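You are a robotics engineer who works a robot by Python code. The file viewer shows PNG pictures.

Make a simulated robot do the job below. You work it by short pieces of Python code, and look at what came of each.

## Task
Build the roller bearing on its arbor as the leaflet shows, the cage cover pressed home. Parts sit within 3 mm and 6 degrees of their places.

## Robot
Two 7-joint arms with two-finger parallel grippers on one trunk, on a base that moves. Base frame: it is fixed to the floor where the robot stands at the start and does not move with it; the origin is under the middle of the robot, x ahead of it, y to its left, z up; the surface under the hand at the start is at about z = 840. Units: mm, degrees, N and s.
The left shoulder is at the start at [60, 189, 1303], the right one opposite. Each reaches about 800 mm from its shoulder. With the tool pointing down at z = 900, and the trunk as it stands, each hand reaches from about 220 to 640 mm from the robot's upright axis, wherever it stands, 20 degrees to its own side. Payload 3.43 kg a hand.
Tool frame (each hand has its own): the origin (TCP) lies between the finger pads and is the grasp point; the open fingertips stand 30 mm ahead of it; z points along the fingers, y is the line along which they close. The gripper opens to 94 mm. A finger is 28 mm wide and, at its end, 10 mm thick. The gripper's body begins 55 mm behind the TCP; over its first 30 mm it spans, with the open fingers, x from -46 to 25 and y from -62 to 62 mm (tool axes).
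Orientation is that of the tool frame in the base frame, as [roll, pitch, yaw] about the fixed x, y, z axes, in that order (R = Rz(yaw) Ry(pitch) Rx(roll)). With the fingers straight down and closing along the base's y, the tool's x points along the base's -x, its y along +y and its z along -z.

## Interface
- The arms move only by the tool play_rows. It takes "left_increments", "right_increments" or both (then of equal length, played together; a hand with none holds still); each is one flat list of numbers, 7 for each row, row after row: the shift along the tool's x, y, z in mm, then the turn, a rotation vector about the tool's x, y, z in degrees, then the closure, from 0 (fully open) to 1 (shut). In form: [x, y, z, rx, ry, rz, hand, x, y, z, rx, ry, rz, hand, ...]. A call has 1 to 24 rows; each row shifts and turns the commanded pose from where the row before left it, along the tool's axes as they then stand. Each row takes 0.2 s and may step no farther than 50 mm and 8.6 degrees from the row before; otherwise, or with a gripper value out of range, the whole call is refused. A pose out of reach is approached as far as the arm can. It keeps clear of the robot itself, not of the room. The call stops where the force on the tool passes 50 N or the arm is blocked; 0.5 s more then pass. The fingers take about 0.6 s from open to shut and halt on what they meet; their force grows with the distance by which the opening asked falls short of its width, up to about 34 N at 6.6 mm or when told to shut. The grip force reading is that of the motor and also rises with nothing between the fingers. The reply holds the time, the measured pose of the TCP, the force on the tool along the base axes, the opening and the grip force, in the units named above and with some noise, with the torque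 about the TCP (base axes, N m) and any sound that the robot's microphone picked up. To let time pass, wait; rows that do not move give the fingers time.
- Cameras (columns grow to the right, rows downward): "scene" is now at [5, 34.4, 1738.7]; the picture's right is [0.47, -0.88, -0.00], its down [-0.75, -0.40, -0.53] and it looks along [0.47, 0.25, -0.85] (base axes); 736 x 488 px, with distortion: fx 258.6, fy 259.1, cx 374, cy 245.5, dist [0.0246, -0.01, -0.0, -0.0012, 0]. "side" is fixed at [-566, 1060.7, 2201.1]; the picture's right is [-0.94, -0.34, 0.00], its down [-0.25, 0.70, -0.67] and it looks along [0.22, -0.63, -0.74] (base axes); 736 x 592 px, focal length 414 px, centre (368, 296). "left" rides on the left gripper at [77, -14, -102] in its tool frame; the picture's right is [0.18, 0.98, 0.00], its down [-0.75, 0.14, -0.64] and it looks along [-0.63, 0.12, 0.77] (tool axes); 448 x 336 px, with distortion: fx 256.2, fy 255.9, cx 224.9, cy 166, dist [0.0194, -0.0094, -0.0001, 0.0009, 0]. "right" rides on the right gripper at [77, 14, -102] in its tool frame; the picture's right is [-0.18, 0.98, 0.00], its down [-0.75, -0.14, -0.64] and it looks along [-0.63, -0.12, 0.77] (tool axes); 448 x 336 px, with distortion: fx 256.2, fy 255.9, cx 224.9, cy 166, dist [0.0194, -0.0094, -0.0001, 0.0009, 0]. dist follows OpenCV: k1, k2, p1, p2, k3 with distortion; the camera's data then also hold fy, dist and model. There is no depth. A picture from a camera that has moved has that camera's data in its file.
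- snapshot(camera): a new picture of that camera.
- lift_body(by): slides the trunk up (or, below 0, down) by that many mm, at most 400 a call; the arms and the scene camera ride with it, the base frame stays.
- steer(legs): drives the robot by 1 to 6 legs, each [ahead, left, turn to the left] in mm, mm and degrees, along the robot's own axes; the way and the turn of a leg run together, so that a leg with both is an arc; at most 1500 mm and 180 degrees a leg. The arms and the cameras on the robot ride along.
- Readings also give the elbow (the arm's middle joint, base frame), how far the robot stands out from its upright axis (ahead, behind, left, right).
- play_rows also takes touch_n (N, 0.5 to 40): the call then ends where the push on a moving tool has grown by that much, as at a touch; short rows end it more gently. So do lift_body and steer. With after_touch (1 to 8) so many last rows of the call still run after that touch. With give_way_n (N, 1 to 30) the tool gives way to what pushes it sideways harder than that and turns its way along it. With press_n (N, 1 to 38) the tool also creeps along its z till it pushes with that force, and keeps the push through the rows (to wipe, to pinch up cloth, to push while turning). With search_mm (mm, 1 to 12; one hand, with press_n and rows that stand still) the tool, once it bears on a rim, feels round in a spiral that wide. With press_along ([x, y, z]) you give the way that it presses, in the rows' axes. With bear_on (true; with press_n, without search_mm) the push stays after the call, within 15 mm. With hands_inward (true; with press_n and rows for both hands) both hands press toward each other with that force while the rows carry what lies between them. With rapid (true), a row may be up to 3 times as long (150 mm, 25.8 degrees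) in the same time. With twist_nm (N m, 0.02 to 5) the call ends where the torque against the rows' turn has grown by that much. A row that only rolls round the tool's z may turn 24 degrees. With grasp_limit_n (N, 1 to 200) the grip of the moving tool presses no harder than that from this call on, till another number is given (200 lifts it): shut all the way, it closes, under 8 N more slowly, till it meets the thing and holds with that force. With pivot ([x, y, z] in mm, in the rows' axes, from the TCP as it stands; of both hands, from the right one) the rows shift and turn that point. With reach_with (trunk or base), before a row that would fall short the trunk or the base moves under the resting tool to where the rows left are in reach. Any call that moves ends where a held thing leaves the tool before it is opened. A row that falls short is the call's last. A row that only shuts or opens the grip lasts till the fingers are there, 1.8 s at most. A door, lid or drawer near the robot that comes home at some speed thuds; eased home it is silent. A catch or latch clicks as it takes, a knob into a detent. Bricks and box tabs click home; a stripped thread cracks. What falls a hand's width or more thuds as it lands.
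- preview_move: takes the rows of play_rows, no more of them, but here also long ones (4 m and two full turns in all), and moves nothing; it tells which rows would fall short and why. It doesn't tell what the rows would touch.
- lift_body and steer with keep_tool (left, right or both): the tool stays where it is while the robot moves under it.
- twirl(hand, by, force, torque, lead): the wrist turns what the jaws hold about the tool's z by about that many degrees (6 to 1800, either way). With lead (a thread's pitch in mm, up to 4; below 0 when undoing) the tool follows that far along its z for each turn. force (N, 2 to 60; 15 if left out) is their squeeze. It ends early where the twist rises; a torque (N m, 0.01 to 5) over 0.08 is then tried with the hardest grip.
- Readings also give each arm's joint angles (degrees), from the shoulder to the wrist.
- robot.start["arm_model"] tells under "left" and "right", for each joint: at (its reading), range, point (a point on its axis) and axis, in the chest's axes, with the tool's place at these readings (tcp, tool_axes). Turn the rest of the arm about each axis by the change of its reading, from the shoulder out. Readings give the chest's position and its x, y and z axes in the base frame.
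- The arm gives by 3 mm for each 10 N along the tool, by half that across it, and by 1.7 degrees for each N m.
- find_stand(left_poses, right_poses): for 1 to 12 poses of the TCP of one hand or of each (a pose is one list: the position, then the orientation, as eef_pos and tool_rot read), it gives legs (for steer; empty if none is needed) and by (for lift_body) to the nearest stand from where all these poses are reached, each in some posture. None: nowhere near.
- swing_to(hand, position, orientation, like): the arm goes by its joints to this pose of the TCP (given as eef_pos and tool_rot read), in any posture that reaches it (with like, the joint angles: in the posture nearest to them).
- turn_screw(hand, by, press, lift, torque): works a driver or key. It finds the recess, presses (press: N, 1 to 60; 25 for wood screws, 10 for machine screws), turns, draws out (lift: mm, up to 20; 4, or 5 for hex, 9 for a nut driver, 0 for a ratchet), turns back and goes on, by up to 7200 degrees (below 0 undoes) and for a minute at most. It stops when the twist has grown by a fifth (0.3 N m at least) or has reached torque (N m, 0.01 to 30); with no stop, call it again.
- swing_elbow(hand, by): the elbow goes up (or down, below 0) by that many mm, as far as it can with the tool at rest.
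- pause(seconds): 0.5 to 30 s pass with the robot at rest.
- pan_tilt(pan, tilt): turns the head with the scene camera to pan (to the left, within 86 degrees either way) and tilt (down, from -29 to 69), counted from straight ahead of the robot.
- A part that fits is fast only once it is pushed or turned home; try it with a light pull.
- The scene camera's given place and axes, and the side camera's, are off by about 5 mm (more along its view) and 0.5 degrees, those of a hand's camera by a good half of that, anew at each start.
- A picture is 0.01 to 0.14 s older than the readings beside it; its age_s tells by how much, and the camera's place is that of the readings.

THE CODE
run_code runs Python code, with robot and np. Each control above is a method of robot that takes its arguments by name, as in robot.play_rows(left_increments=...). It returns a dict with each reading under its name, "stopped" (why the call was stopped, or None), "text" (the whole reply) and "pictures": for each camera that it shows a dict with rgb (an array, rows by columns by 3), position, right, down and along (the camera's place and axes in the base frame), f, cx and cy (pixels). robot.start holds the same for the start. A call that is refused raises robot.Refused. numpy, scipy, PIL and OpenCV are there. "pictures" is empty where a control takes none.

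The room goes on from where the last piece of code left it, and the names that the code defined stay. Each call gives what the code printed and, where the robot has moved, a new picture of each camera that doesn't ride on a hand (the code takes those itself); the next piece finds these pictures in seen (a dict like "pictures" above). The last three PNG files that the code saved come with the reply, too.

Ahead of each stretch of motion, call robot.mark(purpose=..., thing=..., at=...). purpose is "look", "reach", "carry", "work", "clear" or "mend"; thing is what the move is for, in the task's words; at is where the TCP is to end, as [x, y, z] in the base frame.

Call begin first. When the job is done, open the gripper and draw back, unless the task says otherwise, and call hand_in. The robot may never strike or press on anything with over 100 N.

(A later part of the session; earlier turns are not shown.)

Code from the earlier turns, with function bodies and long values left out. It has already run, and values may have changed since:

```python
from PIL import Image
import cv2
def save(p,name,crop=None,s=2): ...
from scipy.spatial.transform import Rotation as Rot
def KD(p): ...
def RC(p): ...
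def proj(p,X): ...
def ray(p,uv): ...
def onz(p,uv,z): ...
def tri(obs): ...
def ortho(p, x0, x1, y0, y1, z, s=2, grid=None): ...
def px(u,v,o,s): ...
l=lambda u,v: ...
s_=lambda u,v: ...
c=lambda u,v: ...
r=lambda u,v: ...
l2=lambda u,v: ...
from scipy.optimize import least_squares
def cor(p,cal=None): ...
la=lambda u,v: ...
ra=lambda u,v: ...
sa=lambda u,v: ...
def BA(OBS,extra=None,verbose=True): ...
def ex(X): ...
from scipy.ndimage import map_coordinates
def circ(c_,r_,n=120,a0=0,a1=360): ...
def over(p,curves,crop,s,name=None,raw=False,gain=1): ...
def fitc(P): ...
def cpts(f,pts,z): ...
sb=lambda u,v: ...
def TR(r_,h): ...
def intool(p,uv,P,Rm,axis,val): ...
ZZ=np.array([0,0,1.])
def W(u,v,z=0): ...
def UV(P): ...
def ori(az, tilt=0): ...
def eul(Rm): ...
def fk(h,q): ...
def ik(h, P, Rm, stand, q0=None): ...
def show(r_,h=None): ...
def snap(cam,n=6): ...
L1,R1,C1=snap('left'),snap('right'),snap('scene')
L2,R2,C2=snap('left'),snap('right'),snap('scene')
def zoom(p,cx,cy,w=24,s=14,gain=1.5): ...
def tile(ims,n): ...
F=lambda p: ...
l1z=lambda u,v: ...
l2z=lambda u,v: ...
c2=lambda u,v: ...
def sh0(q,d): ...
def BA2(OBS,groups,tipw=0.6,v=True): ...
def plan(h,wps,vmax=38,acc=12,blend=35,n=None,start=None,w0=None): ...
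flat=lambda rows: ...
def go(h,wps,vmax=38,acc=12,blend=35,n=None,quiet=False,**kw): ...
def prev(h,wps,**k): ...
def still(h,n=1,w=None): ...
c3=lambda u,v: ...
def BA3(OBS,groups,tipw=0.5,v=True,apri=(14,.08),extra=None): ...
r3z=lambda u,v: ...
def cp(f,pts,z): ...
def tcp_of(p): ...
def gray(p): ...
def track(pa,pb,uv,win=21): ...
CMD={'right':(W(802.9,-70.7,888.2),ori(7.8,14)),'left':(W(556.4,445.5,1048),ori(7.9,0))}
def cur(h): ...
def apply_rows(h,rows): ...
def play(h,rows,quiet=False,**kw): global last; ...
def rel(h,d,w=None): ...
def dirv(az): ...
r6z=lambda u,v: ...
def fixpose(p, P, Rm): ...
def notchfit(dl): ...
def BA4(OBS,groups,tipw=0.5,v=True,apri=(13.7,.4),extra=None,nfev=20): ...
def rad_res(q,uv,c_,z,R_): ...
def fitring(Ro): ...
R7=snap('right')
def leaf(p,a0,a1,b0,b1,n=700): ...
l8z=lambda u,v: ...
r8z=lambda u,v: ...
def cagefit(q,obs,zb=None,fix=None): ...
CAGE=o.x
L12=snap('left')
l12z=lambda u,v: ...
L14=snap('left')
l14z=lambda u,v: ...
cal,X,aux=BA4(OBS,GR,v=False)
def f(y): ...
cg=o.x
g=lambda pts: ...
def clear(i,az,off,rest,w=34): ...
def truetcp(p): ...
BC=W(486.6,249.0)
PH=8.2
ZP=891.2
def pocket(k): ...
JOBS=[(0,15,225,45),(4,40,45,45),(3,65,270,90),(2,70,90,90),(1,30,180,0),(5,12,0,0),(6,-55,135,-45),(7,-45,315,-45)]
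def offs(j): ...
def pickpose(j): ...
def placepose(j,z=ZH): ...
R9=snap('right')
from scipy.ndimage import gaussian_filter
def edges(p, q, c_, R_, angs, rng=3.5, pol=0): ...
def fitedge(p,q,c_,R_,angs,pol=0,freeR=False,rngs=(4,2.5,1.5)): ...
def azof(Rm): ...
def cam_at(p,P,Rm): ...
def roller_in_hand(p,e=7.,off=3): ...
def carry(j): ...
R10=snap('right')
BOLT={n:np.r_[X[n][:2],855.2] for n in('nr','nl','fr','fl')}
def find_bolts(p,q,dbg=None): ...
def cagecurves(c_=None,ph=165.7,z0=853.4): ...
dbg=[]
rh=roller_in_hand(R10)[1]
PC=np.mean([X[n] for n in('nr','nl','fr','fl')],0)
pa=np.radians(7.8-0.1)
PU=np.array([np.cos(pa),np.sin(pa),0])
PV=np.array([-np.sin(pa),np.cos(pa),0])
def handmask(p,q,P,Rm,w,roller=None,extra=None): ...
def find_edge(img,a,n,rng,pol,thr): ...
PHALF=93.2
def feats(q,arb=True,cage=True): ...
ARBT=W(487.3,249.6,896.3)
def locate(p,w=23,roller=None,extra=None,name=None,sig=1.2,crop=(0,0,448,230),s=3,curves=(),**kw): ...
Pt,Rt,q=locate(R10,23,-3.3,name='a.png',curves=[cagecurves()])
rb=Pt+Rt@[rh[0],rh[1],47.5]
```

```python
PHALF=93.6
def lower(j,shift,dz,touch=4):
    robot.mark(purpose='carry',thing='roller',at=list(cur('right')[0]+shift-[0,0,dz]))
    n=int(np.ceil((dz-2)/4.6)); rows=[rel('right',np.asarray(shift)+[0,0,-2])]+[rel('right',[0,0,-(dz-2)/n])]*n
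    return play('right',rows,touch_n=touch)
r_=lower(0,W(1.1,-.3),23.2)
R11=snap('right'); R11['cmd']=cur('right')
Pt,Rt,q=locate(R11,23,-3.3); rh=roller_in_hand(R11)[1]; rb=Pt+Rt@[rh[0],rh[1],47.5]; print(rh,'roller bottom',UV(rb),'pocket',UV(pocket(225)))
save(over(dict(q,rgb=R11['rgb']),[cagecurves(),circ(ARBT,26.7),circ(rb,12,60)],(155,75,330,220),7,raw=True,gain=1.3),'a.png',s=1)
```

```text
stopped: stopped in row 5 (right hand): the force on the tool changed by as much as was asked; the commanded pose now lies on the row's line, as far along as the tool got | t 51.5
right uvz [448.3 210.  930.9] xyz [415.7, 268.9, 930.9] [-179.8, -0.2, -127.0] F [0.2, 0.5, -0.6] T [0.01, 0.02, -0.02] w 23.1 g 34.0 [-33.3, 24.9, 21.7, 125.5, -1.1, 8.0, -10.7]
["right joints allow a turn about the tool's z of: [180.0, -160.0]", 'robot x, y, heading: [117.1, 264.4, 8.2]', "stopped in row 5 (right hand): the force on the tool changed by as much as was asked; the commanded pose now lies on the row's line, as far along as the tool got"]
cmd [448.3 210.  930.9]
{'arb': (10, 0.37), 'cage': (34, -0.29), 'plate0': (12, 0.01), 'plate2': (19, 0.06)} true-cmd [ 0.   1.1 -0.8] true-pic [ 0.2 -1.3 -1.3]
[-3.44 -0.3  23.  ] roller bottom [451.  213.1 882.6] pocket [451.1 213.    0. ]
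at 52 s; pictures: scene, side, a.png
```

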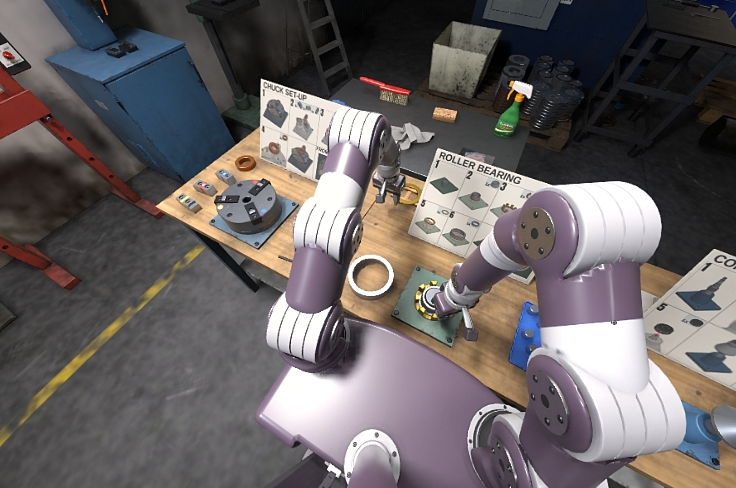

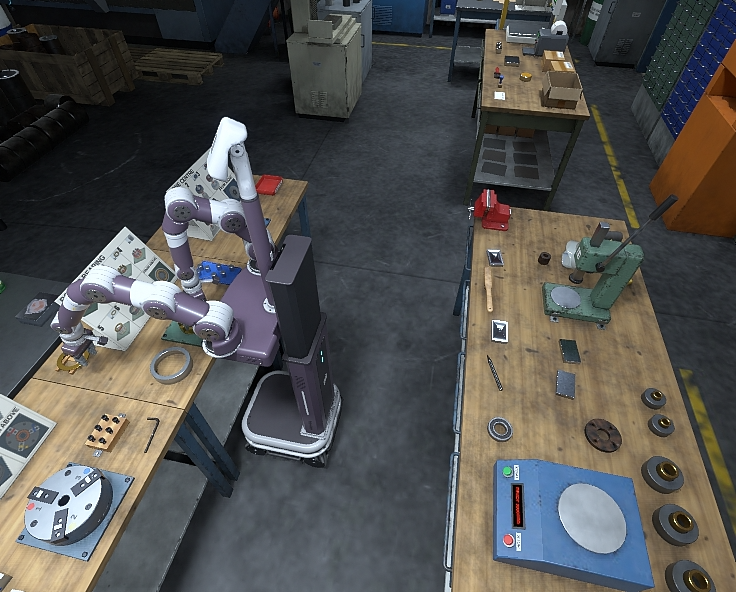

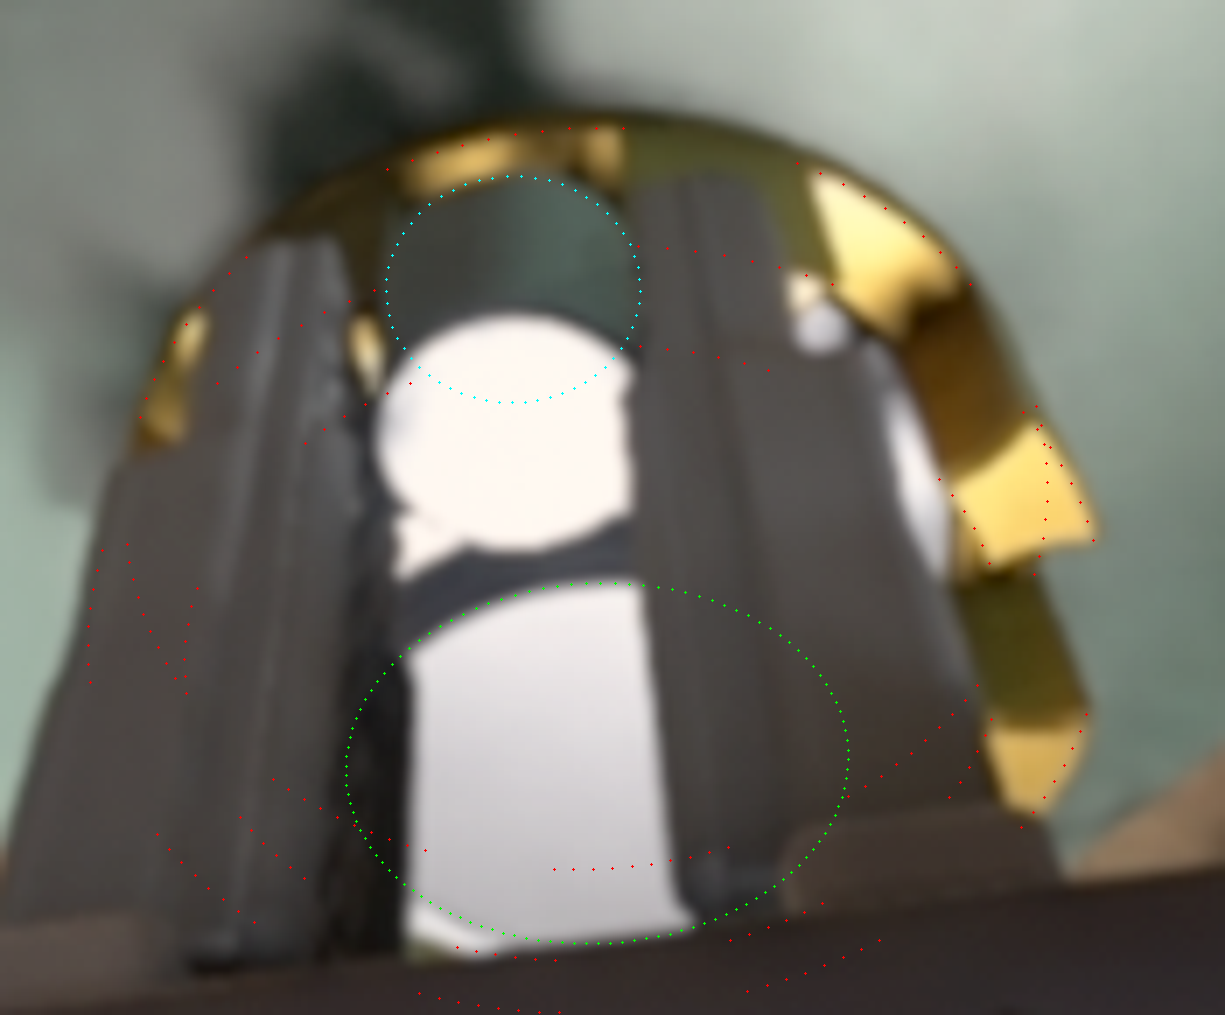

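```python
R11b=snap('right',24); R11b['cmd']=cur('right')
def enh(p,crop,s,lo=1,hi=75):
    im=np.array(Image.fromarray(p['rgb']).crop(crop)).astype(float); a,b=np.percentile(im,lo),np.percentile(im,hi); im=np.clip((im-a)/(b-a),0,1)**.8*255
    return cv2.resize(im.astype(np.uint8),None,fx=s,fy=s,interpolation=cv2.INTER_CUBIC)
save(enh(R11b,(190,85,270,165),14),'a.png',s=1); save(enh(R10,(190,80,270,160),14),'b.png',s=1)
```

```text
at 52 s; pictures: a.png, b.png
```

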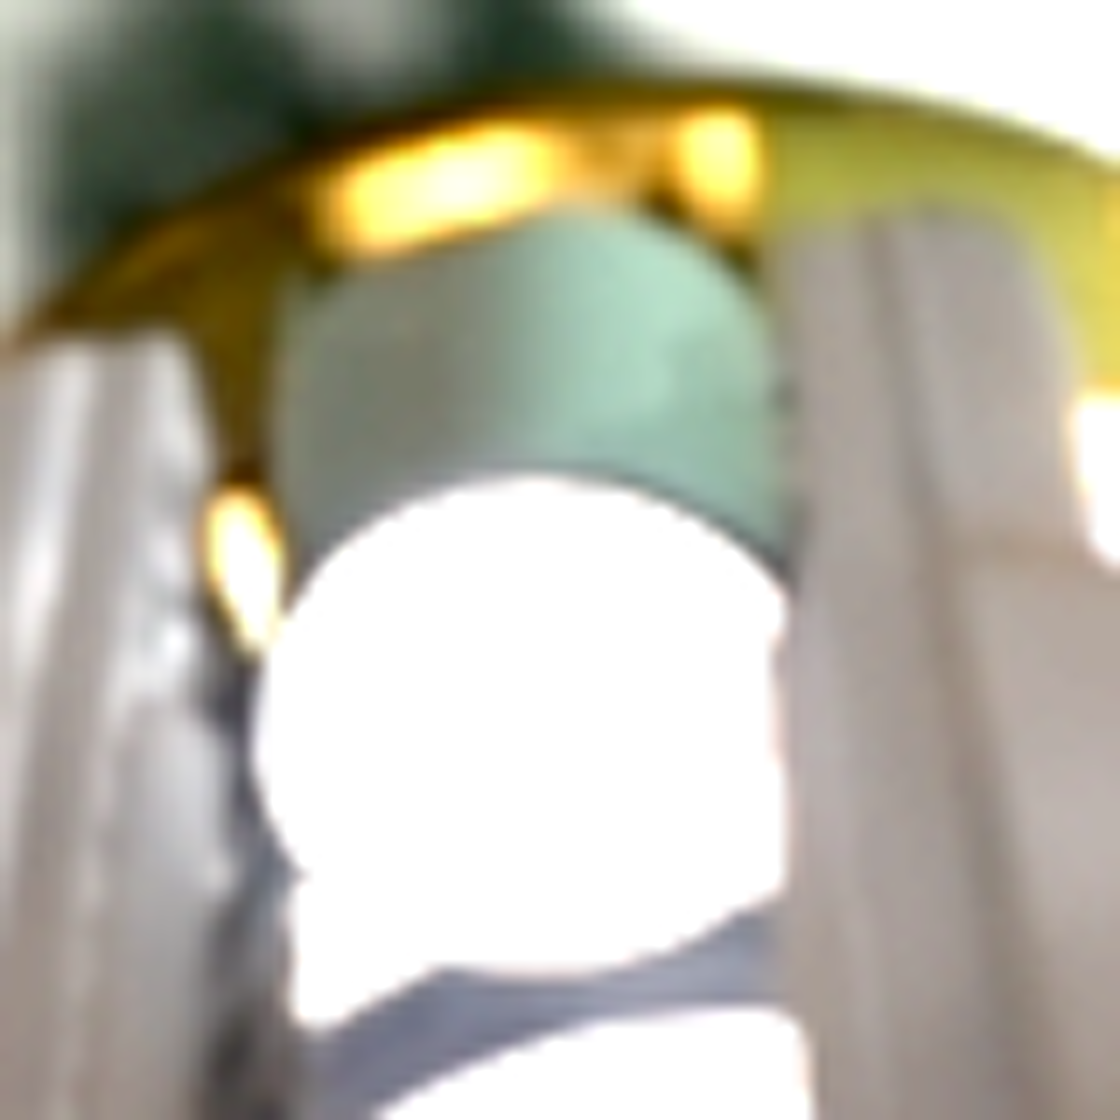

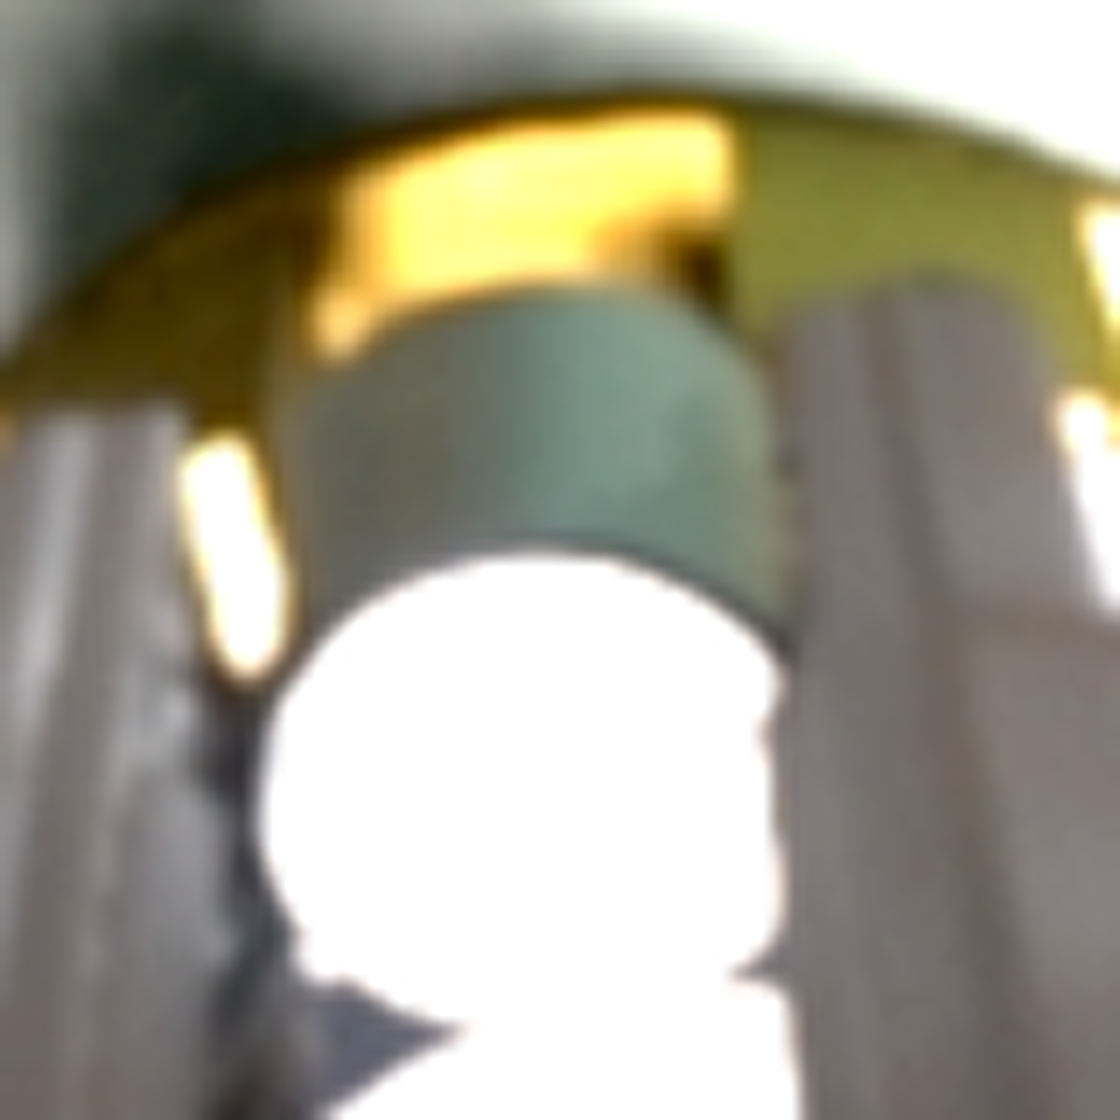

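```python
CMD['right']=(W(448.3,211.3,930.5),ori(PH+45))
robot.mark(purpose='carry',thing='roller',at=list(cur('right')[0]-[0,0,14]))
r_=play('right',[rel('right',[0,0,-1.5])]*2+still('right',2))
def ft(h,n=3):
    Fs=[];Ts=[]
    for i in range(n):
        r_=robot.pause(seconds=.5); Fs.append(r_[h+'_mean force']); Ts.append(r_[h+'_ft_torque'])
    return np.mean(Fs,0),np.mean(Ts,0),r_
Fm,Tm,r_=ft('right',3); Rm=cur('right')[1]; Ft,Tt=(Fm+[0,0,0.85])@Rm,Tm@Rm; print(Ft.round(2),Tt.round(3))
print('contact x,y',(47.5*Ft[0]-1000*Tt[1])/Ft[2],(1000*Tt[0]+47.5*Ft[1])/Ft[2])
R12=snap('right'); R12['cmd']=cur('right'); Pt,Rt,q=locate(R12,23,-3.3); print(UV(Pt),roller_in_hand(R12)[1])
```

```text
stopped: None | t 52.4
right uvz [448.7 211.9 928. ] xyz [415.8, 270.8, 928.0] [-179.8, -0.2, -127.0] F [0.25, -0.09, -1.21] T [0.02, 0.04, -0.03] w 23.1 g 34.1 [-33.4, 25.3, 21.9, 125.2, -1.2, 7.6, -10.6]
["right joints allow a turn about the tool's z of: [180.0, -160.0]", 'robot x, y, heading: [117.1, 264.4, 8.2]']
cmd [448.3 211.3 927.5]
[ 0.18  0.1  -0.13] [0.013 0.007 0.   ]
contact x,y -14.907505753707449 -137.305788492158
{'arb': (10, 0.48), 'cage': (31, -0.34), 'plate0': (11, 0.12), 'plate2': (19, 0.14)} true-cmd [ 0.6 -0.   0.2] true-pic [-0.1  0.1 -0.4]
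[448.9 211.3 927.7] [-3.44 -0.25 23.  ]
at 54 s; pictures: scene, side
```

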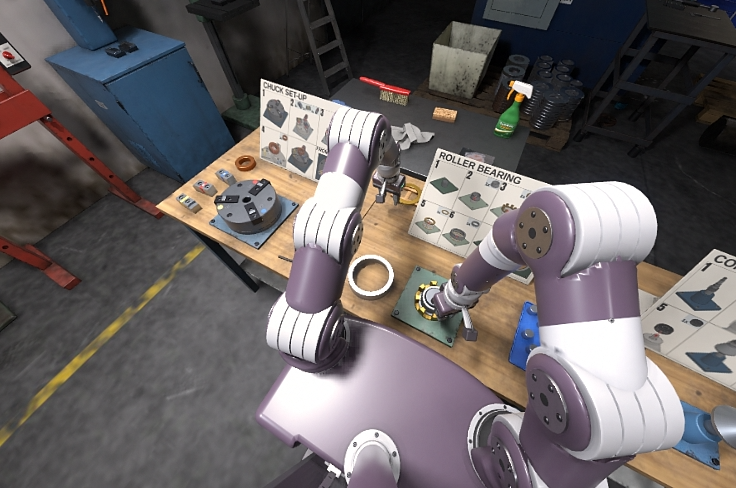

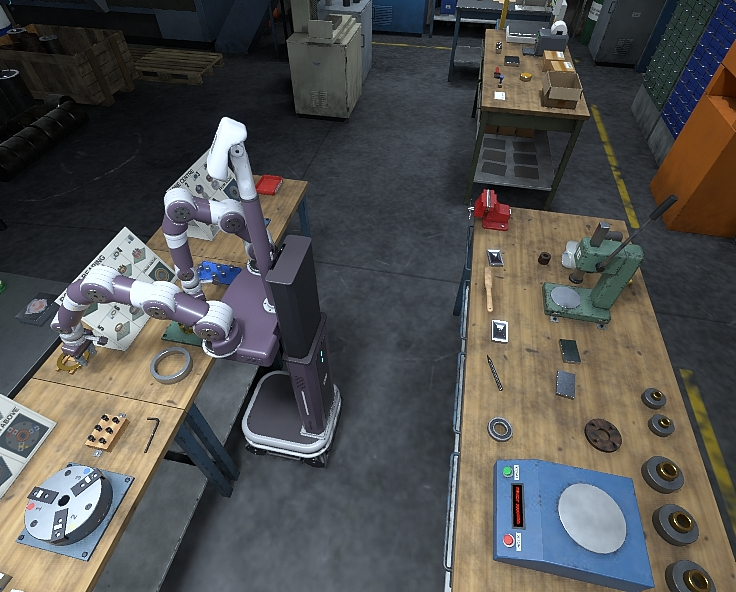

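```python
CMD['right']=(Pt,cur('right')[1])
r_=play('right',[rel('right',[0,0,-11.4/4])]*4,touch_n=5)
R13=snap('right'); R13['cmd']=cur('right'); Pt,Rt,q=locate(R13,23,-3.3); rh=roller_in_hand(R13)[1]; print(UV(Pt),rh,UV(Pt+Rt@rh))
save(over(dict(q,rgb=R13['rgb']),[cagecurves(),circ(ARBT,26.7)],(155,75,330,220),7,raw=True,gain=1.3),'a.png',s=1)
```

```text
stopped: None | t 55.1
right uvz [447.6 209.6 917.7] xyz [415.0, 268.4, 917.7] [-179.9, -0.3, -126.9] F [0.2, 0.1, -1.7] T [0.0, -0.03, 0.02] w 23.1 g 33.9 [-33.3, 27.0, 22.9, 124.3, -1.6, 5.8, -10.2]
["right joints allow a turn about the tool's z of: [180.0, -160.0]", 'robot x, y, heading: [117.1, 264.4, 8.2]']
cmd [448.9 211.3 916.3]
{'arb': (10, 0.43), 'cage': (13, -0.33), 'plate0': (9, -0.02), 'plate2': (18, 0.18)} true-cmd [-0.3 -0.4  0.3] true-pic [ 0.3 -0.9 -1.6]
[448.7 210.9 916.7] [-3.27 -0.44 23.  ] [451.2 212.8 893.6]
at 55 s; pictures: scene, side, a.png
```

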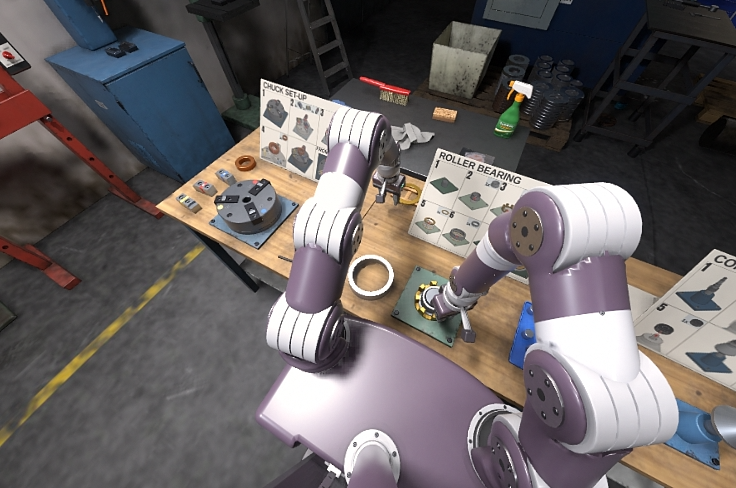

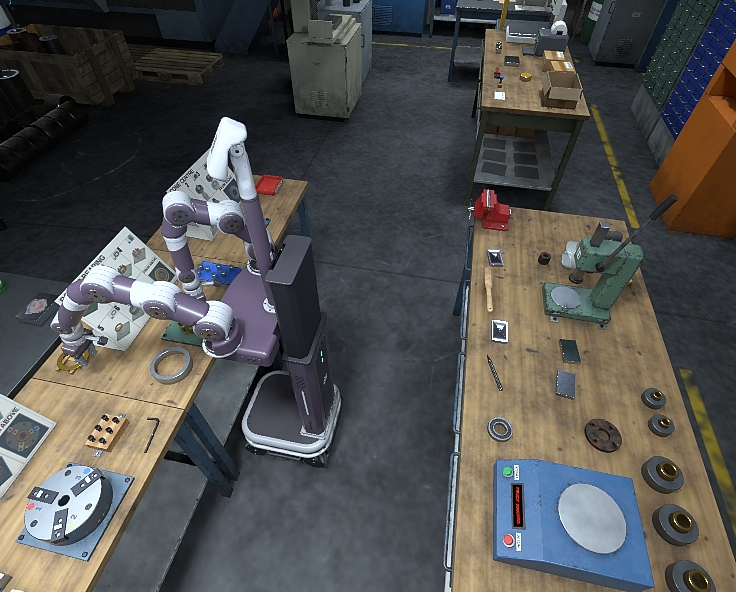

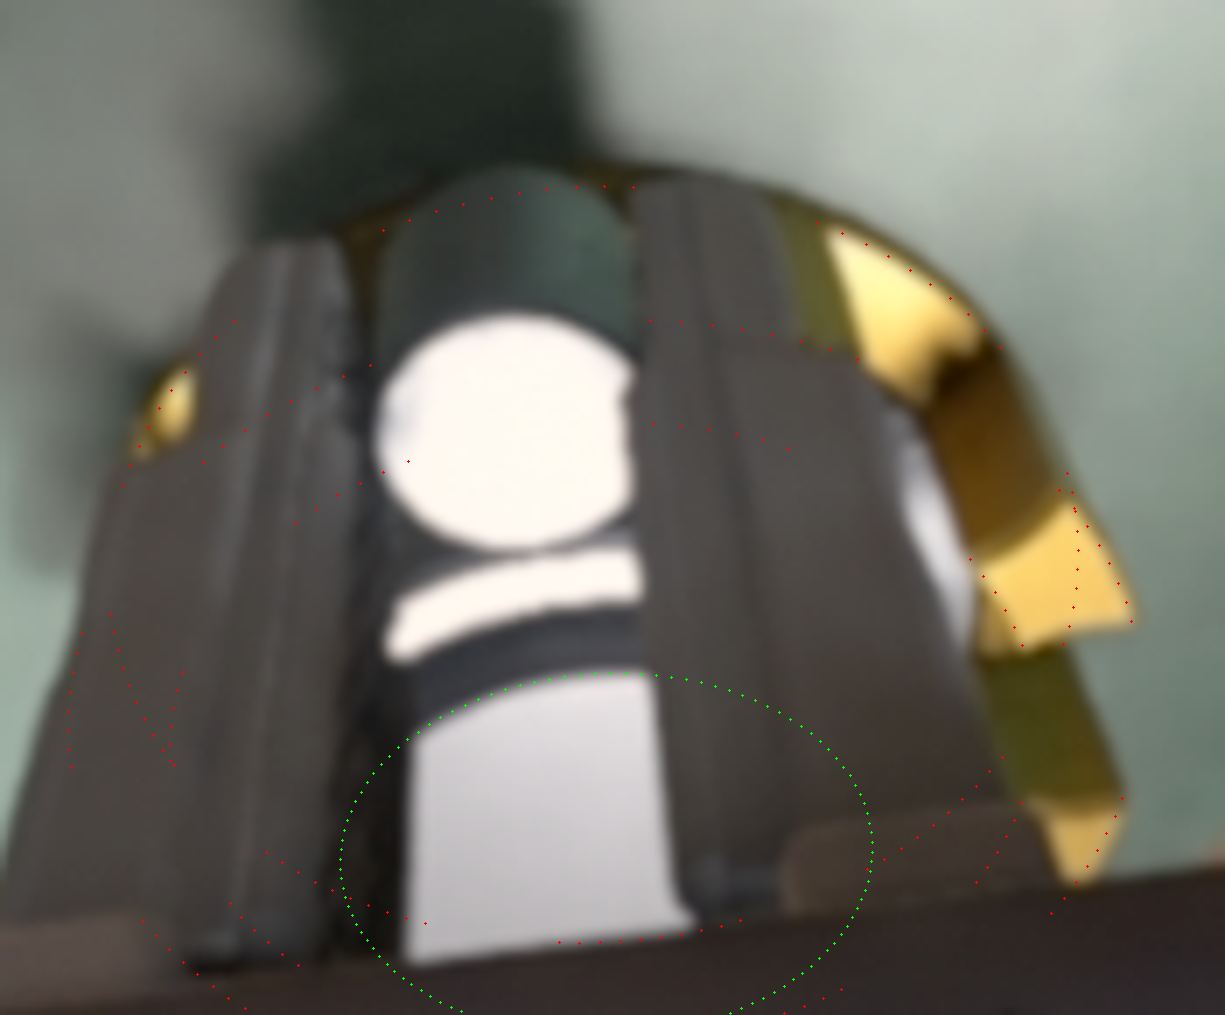

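```python
def release(j):
    robot.mark(purpose='clear',thing='roller',at=list(cur('right')[0]))
    r_=play('right',still('right',2,34)); p=snap('right'); p['cmd']=cur('right'); Pt,Rt,q=locate(p,34,None,extra=np.vstack([circ(pocket(JOBS[j][2])+[0,0,z],13,12) for z in(859,885)]))
    c_=pocket(JOBS[j][2])+[0,0,884]
    save(over(dict(q,rgb=p['rgb']),[cagecurves(),circ(ARBT,26.7),circ(c_,11.7,50)],(145,55,330,220),6,raw=True,gain=1.3),'a.png',s=1)
    return p,Pt,q
R14,Pt,q=release(0)
for z in (883,885): print(z,[np.round(a,2) for a in (lambda o:(UV(o[0]),o[1],o[2]))(fitedge(R14,q,pocket(225)+[0,0,z],11.7,53+np.arange(0,360,5),1,True))])
```

```text
stopped: None | t 55.6
right uvz [447.9 210.1 918.2] xyz [415.2, 268.9, 918.2] [-179.8, 0.1, -126.9] F [0.28, -0.11, -0.05] T [-0.02, 0.0, 0.0] w 33.7 g 0.1 [-33.4, 26.9, 23.0, 124.3, -1.8, 5.6, -10.0]
["right joints allow a turn about the tool's z of: [180.0, -160.0]", 'robot x, y, heading: [117.1, 264.4, 8.2]']
cmd [448.9 211.3 916.3]
{'arb': (18, 0.7), 'cage': (12, -0.17), 'plate0': (8, -0.09), 'plate2': (15, 0.25)} true-cmd [0.2 0.4 0.4] true-pic [ 0.6 -1.1 -0.1]
883 [array([451.7, 213.2, 883. ]), np.float64(11.72), np.float64(0.06)]
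885 [array([450.7, 212.5, 885. ]), np.float64(11.55), np.float64(0.06)]
at 56 s; pictures: scene, side, a.png
```

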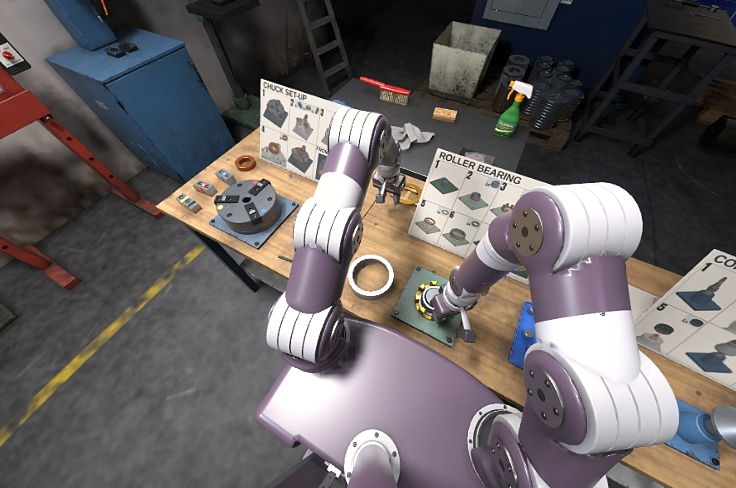

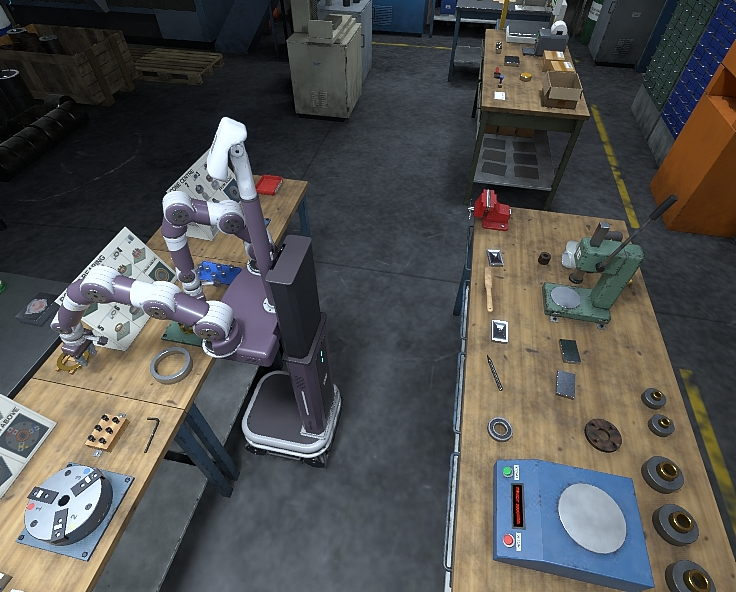

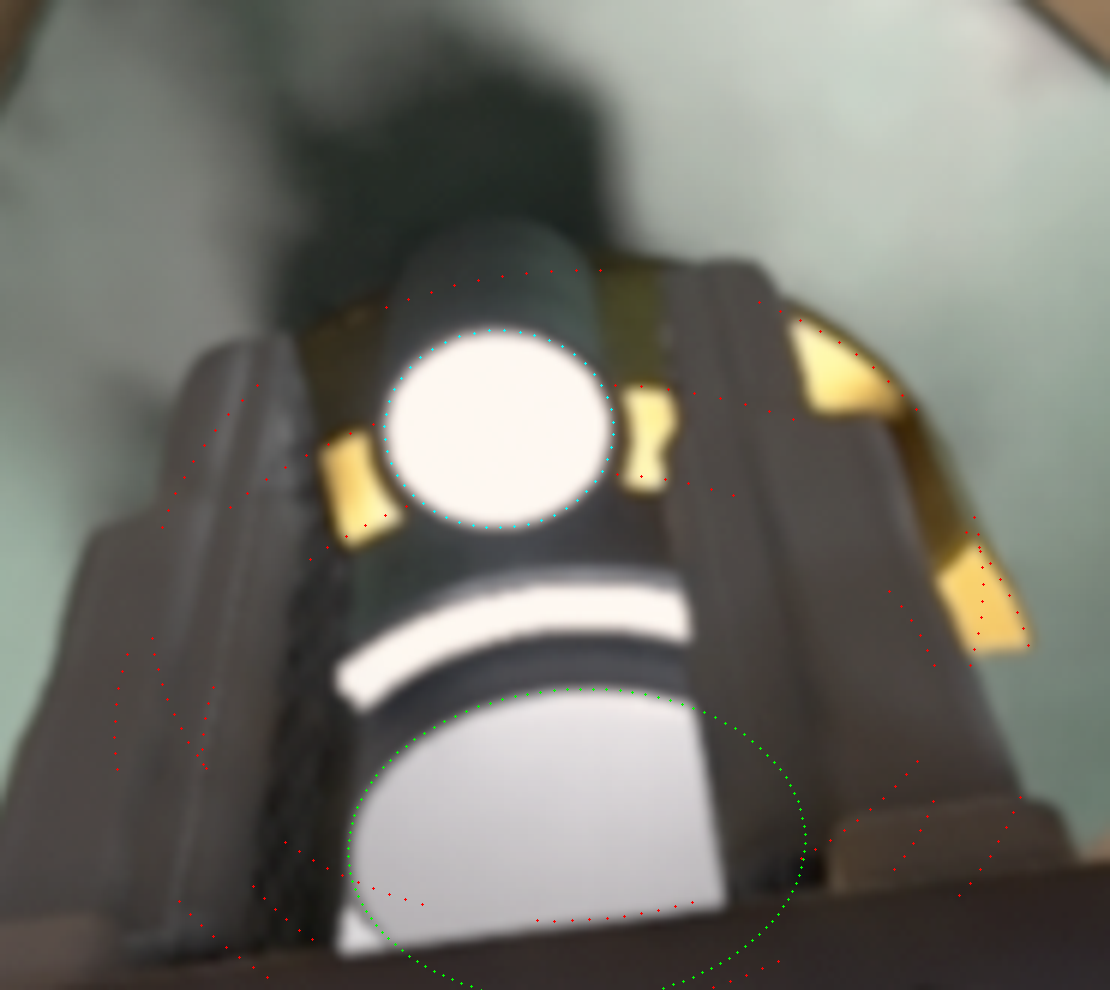

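```python
RPIT=50.35; PLACED=[225]; EH={}
_hm=handmask
def handmask(p,q,P,Rm,w,roller=None,extra=None):
    m=_hm(p,q,P,Rm,w,roller,extra)
    for k in PLACED:
        c_=np.vstack([circ(pocket(k)+[0,0,z],13.5,12) for z in(858,885)]); cv2.fillConvexPoly(m,cv2.convexHull(proj(q,c_).round().astype(np.int32)),1)
    return m
def half(Ra,Rb,t=.5): return Rot.from_rotvec(Rot.from_matrix(Rb@Ra.T).as_rotvec()*t).as_matrix()@Ra
def fetch(j):
    Pp,Rp=pickpose(j); P0,Rm=cur('right'); robot.mark(purpose='reach',thing='roller',at=list(Pp))
    mid=P0+(Pp-P0)*.5; mid[2]=948
    wps=[(np.r_[P0[:2],945],Rm,34),(mid,half(Rm,Rp),34),(Pp+[0,0,36],Rp,34),(Pp,Rp,34)]
    rows,_=plan('right',wps,vmax=40,acc=11,blend=40); rows=rows+still('right',1,34); pv=robot.preview_move(right_increments=flat(rows))['text']; assert 'every row' in pv,pv
    r_=play('right',rows,quiet=True); assert not r_['stopped'],r_['stopped']
    p=snap('right',3); p['cmd']=cur('right'); z=0.35*tcp_of(p)[0][2]+0.35*r_['right_eef_pos'][2]+0.3*ZP; EH[j]=868.2-(z-30)
    rh=roller_in_hand(p,EH[j],offs(j)); print('before closing',rh[1:],'e',round(EH[j],1),'F',r_['right_wrist_force'])
    assert abs(rh[1][1])<3.5 and abs(rh[1][0]+offs(j))<3 and EH[j]>4.5
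    robot.mark(purpose='reach',thing='roller',at=list(Pp))
    r_=play('right',still('right',2,10)); assert 21<r_['right_width']<25
def aim(j,name='a.png'):
    p=snap('right'); p['cmd']=cur('right'); o=roller_in_hand(p,EH[j],offs(j)); rh=o[1]; print('in hand',o[1:])
    Pt,Rt,q=locate(p,23,rh[0]); rb=Pt+Rt@[rh[0],rh[1],rh[2]+24.5]; sh=pocket(JOBS[j][2])-rb; sh[2]=0
    print('tcp',UV(Pt),'roller bottom',UV(rb),'shift',UV(sh))
    save(over(dict(q,rgb=p['rgb']),[cagecurves(),circ(ARBT,26.7),circ(Pt+Rt@rh,11.7,50),circ(BC+[0,0,891],36.6)]+[circ(pocket(k)+[0,0,884],11.7,40) for k in PLACED],(130,0,350,220),5,raw=True,gain=1.3),name,s=1)
    CMD['right']=(Pt,cur('right')[1]); return p,sh,Pt[2]-916.4
fetch(1); carry(1); pic,sh,dz=aim(1)
```

```text
before closing (array([ 1.54, -1.08, 24.3 ]), np.float64(11.67), 0.05, 54) e 5.7 F [-0.2, 0.1, 0.1]
stopped: None | t 58.9
right uvz [527.5 -18.1 892.7] xyz [525.1, 53.7, 892.7] [-179.9, -0.1, -132.1] F [-0.09, 0.17, 1.54] T [0.06, 0.07, -0.01] w 22.9 g 34.1 [13.6, 36.0, 22.5, 113.7, -0.1, 7.6, -53.6]
["right joints allow a turn about the tool's z of: [220.0, -120.0]", 'robot x, y, heading: [117.1, 264.4, 8.2]']
cmd [527.5 -16.8 891.2]
stopped: None | t 61.7
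right uvz [522.6 284.6 944.1] xyz [479.1, 352.9, 944.1] [179.9, 0.0, -126.8] F [-0.2, 0.0, -1.2] T [0.02, 0.0, -0.02] w 22.9 g 34.1 [-36.6, 35.2, 16.3, 104.0, -0.3, 24.3, -8.5]
["right joints allow a turn about the tool's z of: [180.0, -160.0]", 'robot x, y, heading: [117.1, 264.4, 8.2]']
cmd [524.1 287.  941.5]
in hand (array([ 1.44, -0.39, 24.3 ]), np.float64(11.56), 0.1, 63)
{'arb': (3, -0.23), 'plate0': (33, -0.32), 'plate2': (26, 0.24), 'plate3': (6, 0.02)} true-cmd [-0.4 -0.6  0.2] true-pic [ 0.1 -1.6 -1.8]
tcp [523.7 286.4 941.7] roller bottom [523.  285.  892.9] shift [-1.1 -0.2  0. ]
at 62 s; pictures: scene, side, a.png
```

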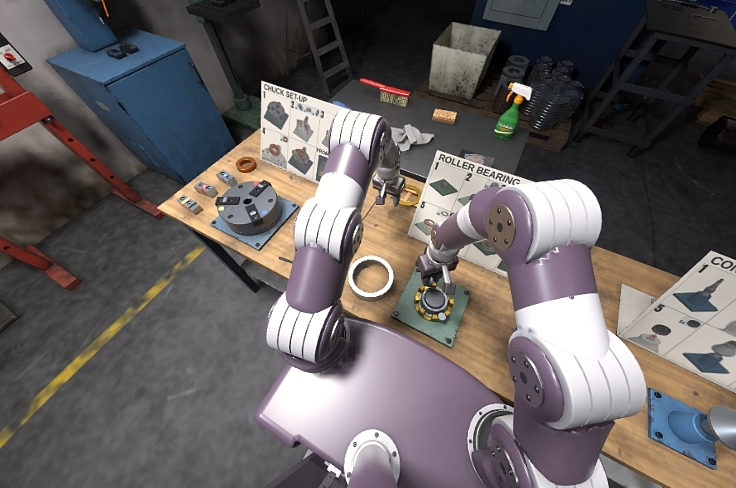

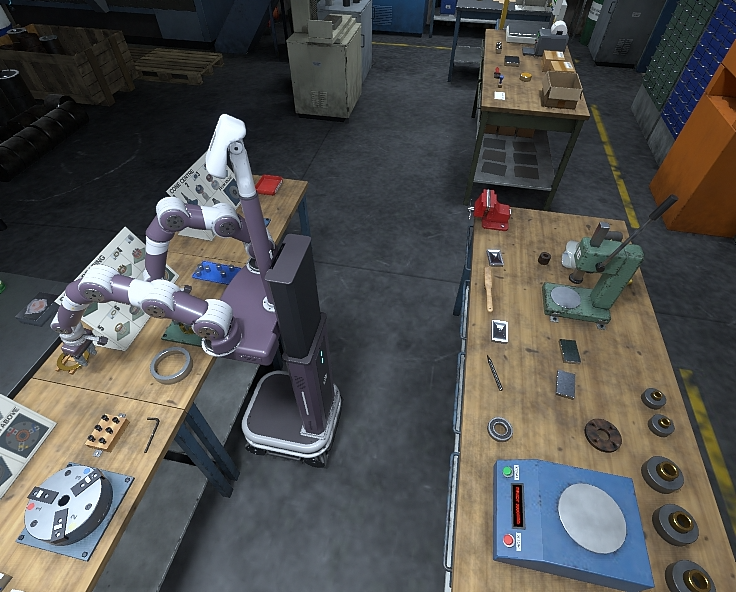

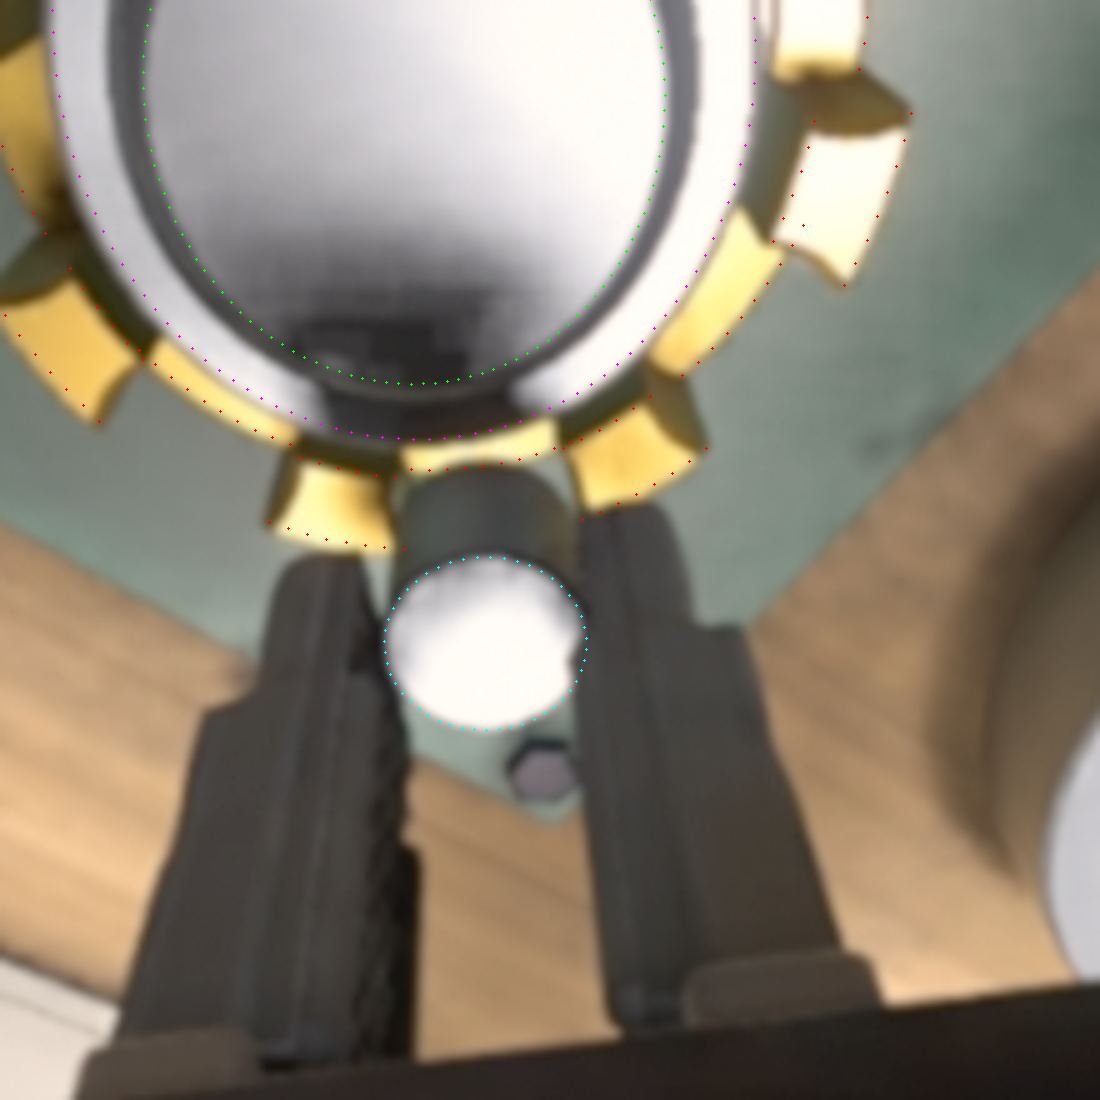

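```python
CG=np.array([cg[0],cg[1],165.7])
def postfit(p,q,m,c0,k=None,verbose=True):
    img=gaussian_filter(np.sqrt(p['rgb'].astype(float)[...,:2].mean(2)),.5); Ro,Ri,ao,ai,hb,ht=CAGE[4:]; zt=853.4+ht; loc=[]
    for i in range(8):
        for t in (-6,-3,0,3,6): loc.append((i,Ro*dirv(45*i+t),dirv(45*i+t)))
        for t in (-4,-1.3,1.3,4): loc.append((i,Ri*dirv(45*i+t),-dirv(45*i+t)))
        for s in(1,-1):
            for t in (-26,-17,-8,1,10):
                pk=45*i+s*22.5; d=dirv(pk-s*(90-t)); loc.append((i,50.2*dirv(pk)+13.2*d,-d))
    I=np.array([a[0] for a in loc]); Lp=np.array([a[1] for a in loc]); Ln=np.array([a[2] for a in loc])
    def world(x):
        Rz=Rot.from_euler('z',x[2],degrees=True).as_matrix(); return (Lp+x[3]*Ln)@Rz.T+[x[0],x[1],zt],Ln@Rz.T
    x=np.r_[c0,-.2]; x0=x.copy()
    for rng in (3,2,1.5):
        B,Nw=world(x); A=proj(q,B); T_=proj(q,B+np.cross(ZZ,Nw)*.5)-A; N=np.c_[T_[:,1],-T_[:,0]]; N/=np.linalg.norm(N,axis=1)[:,None]; N*=np.sign(((proj(q,B+Nw*.5)-A)*N).sum(1))[:,None]
        keep=[];E=[]
        for i,(a,n) in enumerate(zip(A,N)):
            if not(4<a[0]<443 and 4<a[1]<330) or m[int(a[1]),int(a[0])]: continue
            e=find_edge(img,a,n,rng,1,.45)
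            if e is not None: keep.append(i); E.append(a+e*n)
        E=np.array(E); res=lambda x:((proj(q,world(x)[0][keep])-E)*N[keep]).sum(1)
        o=least_squares(lambda x:np.r_[np.arcsinh(res(x)/.4)*.4/.6,(x-x0)/[.8,.8,1.,.3]],x); x=o.x
    if verbose: print('posts',np.bincount(I[keep],minlength=8),'cage',UV(x[:2]),x[2:].round(2),'mad',np.median(np.abs(res(x))).round(2))
    return x,E
def aim(j,name='a.png',p=None):
    if p is None: p=snap('right'); p['cmd']=cur('right')
    o=roller_in_hand(p,EH[j],offs(j)); rh=o[1]; print('in hand',o[1:])
    Pt,Rt,q=locate(p,23,rh[0]); rb=Pt+Rt@[rh[0],rh[1],rh[2]+24.5]
    x,E=postfit(p,q,_hm(p,q,Pt,Rt,23,rh[0]),CG); pk=np.r_[x[:2],0]+50.3*dirv(x[2]-157.5+JOBS[j][2]); sh=pk-rb; sh[2]=0
    print('tcp',UV(Pt),'roller bottom',UV(rb),'shift',UV(sh),'by old model',UV(pocket(JOBS[j][2])-rb)[:2])
    crop=(130,0,350,220); im=over(dict(q,rgb=p['rgb']),[cagecurves(x,x[2]),circ(ARBT,26.7),circ(Pt+Rt@rh,11.7,50),circ(BC+[0,0,891],36.6)]+[circ(pocket(k)+[0,0,884],11.7,40) for k in PLACED],crop,5,raw=True,gain=1.1)
    for u,v in (E-crop[:2]+.5)*5-.5: cv2.circle(im,(int(u),int(v)),2,(0,0,255),-1)
    save(im,name,s=1); CMD['right']=(Pt,cur('right')[1]); return p,sh,Pt[2]-916.4
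for p,w in ((L14,94),(R14,34)):
    Pt,Rt,q=locate(p,w); postfit(p,q,_hm(p,q,Pt,Rt,w),CG)
for p in (R10,R11,R12,R13):
    Pt,Rt,q=locate(p,23,-3.3); x,_=postfit(p,q,_hm(p,q,Pt,Rt,23,-3.3),CG); print('   off',((Pt+Rt@[-3.35,-.38,47.5]-np.r_[x[:2],0]-50.3*dirv(x[2]-157.5+225))@Rt).round(2)[:2])
pic,sh,dz=aim(1,p=pic)
```

```text
{'arb': (28, 0.07), 'cage': (36, 0.12), 'plate0': (19, 0.27), 'plate2': (22, -0.18), 'plate3': (25, -0.06)} true-cmd [ 0.8 -0.1 -1.1] true-pic [-0.5  0.3 -0.1]
posts [19 19 11  9 14 12 19 17] cage [486.8 248.5] [166.04  -0.2 ] mad 0.4
{'arb': (18, 0.7), 'cage': (12, -0.17), 'plate0': (8, -0.09), 'plate2': (15, 0.25)} true-cmd [0.2 0.4 0.4] true-pic [ 0.6 -1.1 -0.1]
posts [6 6 6 0 0 0 0 0] cage [486.2 249.3] [166.26  -0.19] mad 0.16
{'cage': (28, -0.09), 'plate0': (12, 0.08), 'plate2': (19, -0.09)} true-cmd [-1.2  0.6 -1.7] true-pic [ 0.7 -1.1 -0.1]
posts [17  0  0  0  0  4  0  3] cage [486.7 249.6] [1.6551e+02 7.0000e-02] mad 0.18
   off [ 4.87 -0.36]
{'arb': (10, 0.4), 'cage': (25, -0.33), 'plate0': (12, 0.0), 'plate2': (19, 0.08)} true-cmd [ 0.1  1.1 -0.8] true-pic [ 0.3 -1.3 -1.3]
posts [19  1  0  0  0  0  0  0] cage [486.3 249.2] [165.33   0.  ] mad 0.25
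   off [ 2.43 -3.25]
{'arb': (10, 0.42), 'cage': (23, -0.35), 'plate0': (11, 0.08), 'plate2': (19, 0.16)} true-cmd [ 0.6 -0.1  0.3] true-pic [-0.1 -0.  -0.3]
posts [19  1  0  0  0  0  0  0] cage [486.6 249.1] [1.6522e+02 4.0000e-02] mad 0.17
   off [ 4.33 -1.72]
{'arb': (10, 0.43), 'cage': (13, -0.33), 'plate0': (9, -0.02), 'plate2': (18, 0.18)} true-cmd [-0.3 -0.4  0.3] true-pic [ 0.3 -0.9 -1.6]
posts [19  0  0  0  0  0  0  0] cage [486.4 249.2] [1.6516e+02 6.0000e-02] mad 0.11
   off [ 3.33 -2.47]
in hand (array([ 1.44, -0.39, 24.3 ]), np.float64(11.56), 0.1, 63)
{'arb': (3, -0.23), 'plate0': (33, -0.32), 'plate2': (26, 0.24), 'plate3': (6, 0.02)} true-cmd [-0.4 -0.6  0.2] true-pic [ 0.1 -1.6 -1.8]
posts [ 0  0  0  3 19  9 10 19] cage [486.8 248.7] [ 1.6581e+02 -8.0000e-02] mad 0.52
tcp [523.7 286.4 941.7] roller bottom [523.  285.  892.9] shift [-1.  -0.5  0. ] by old model [-1.1 -0.2]
at 62 s; pictures: a.png
```

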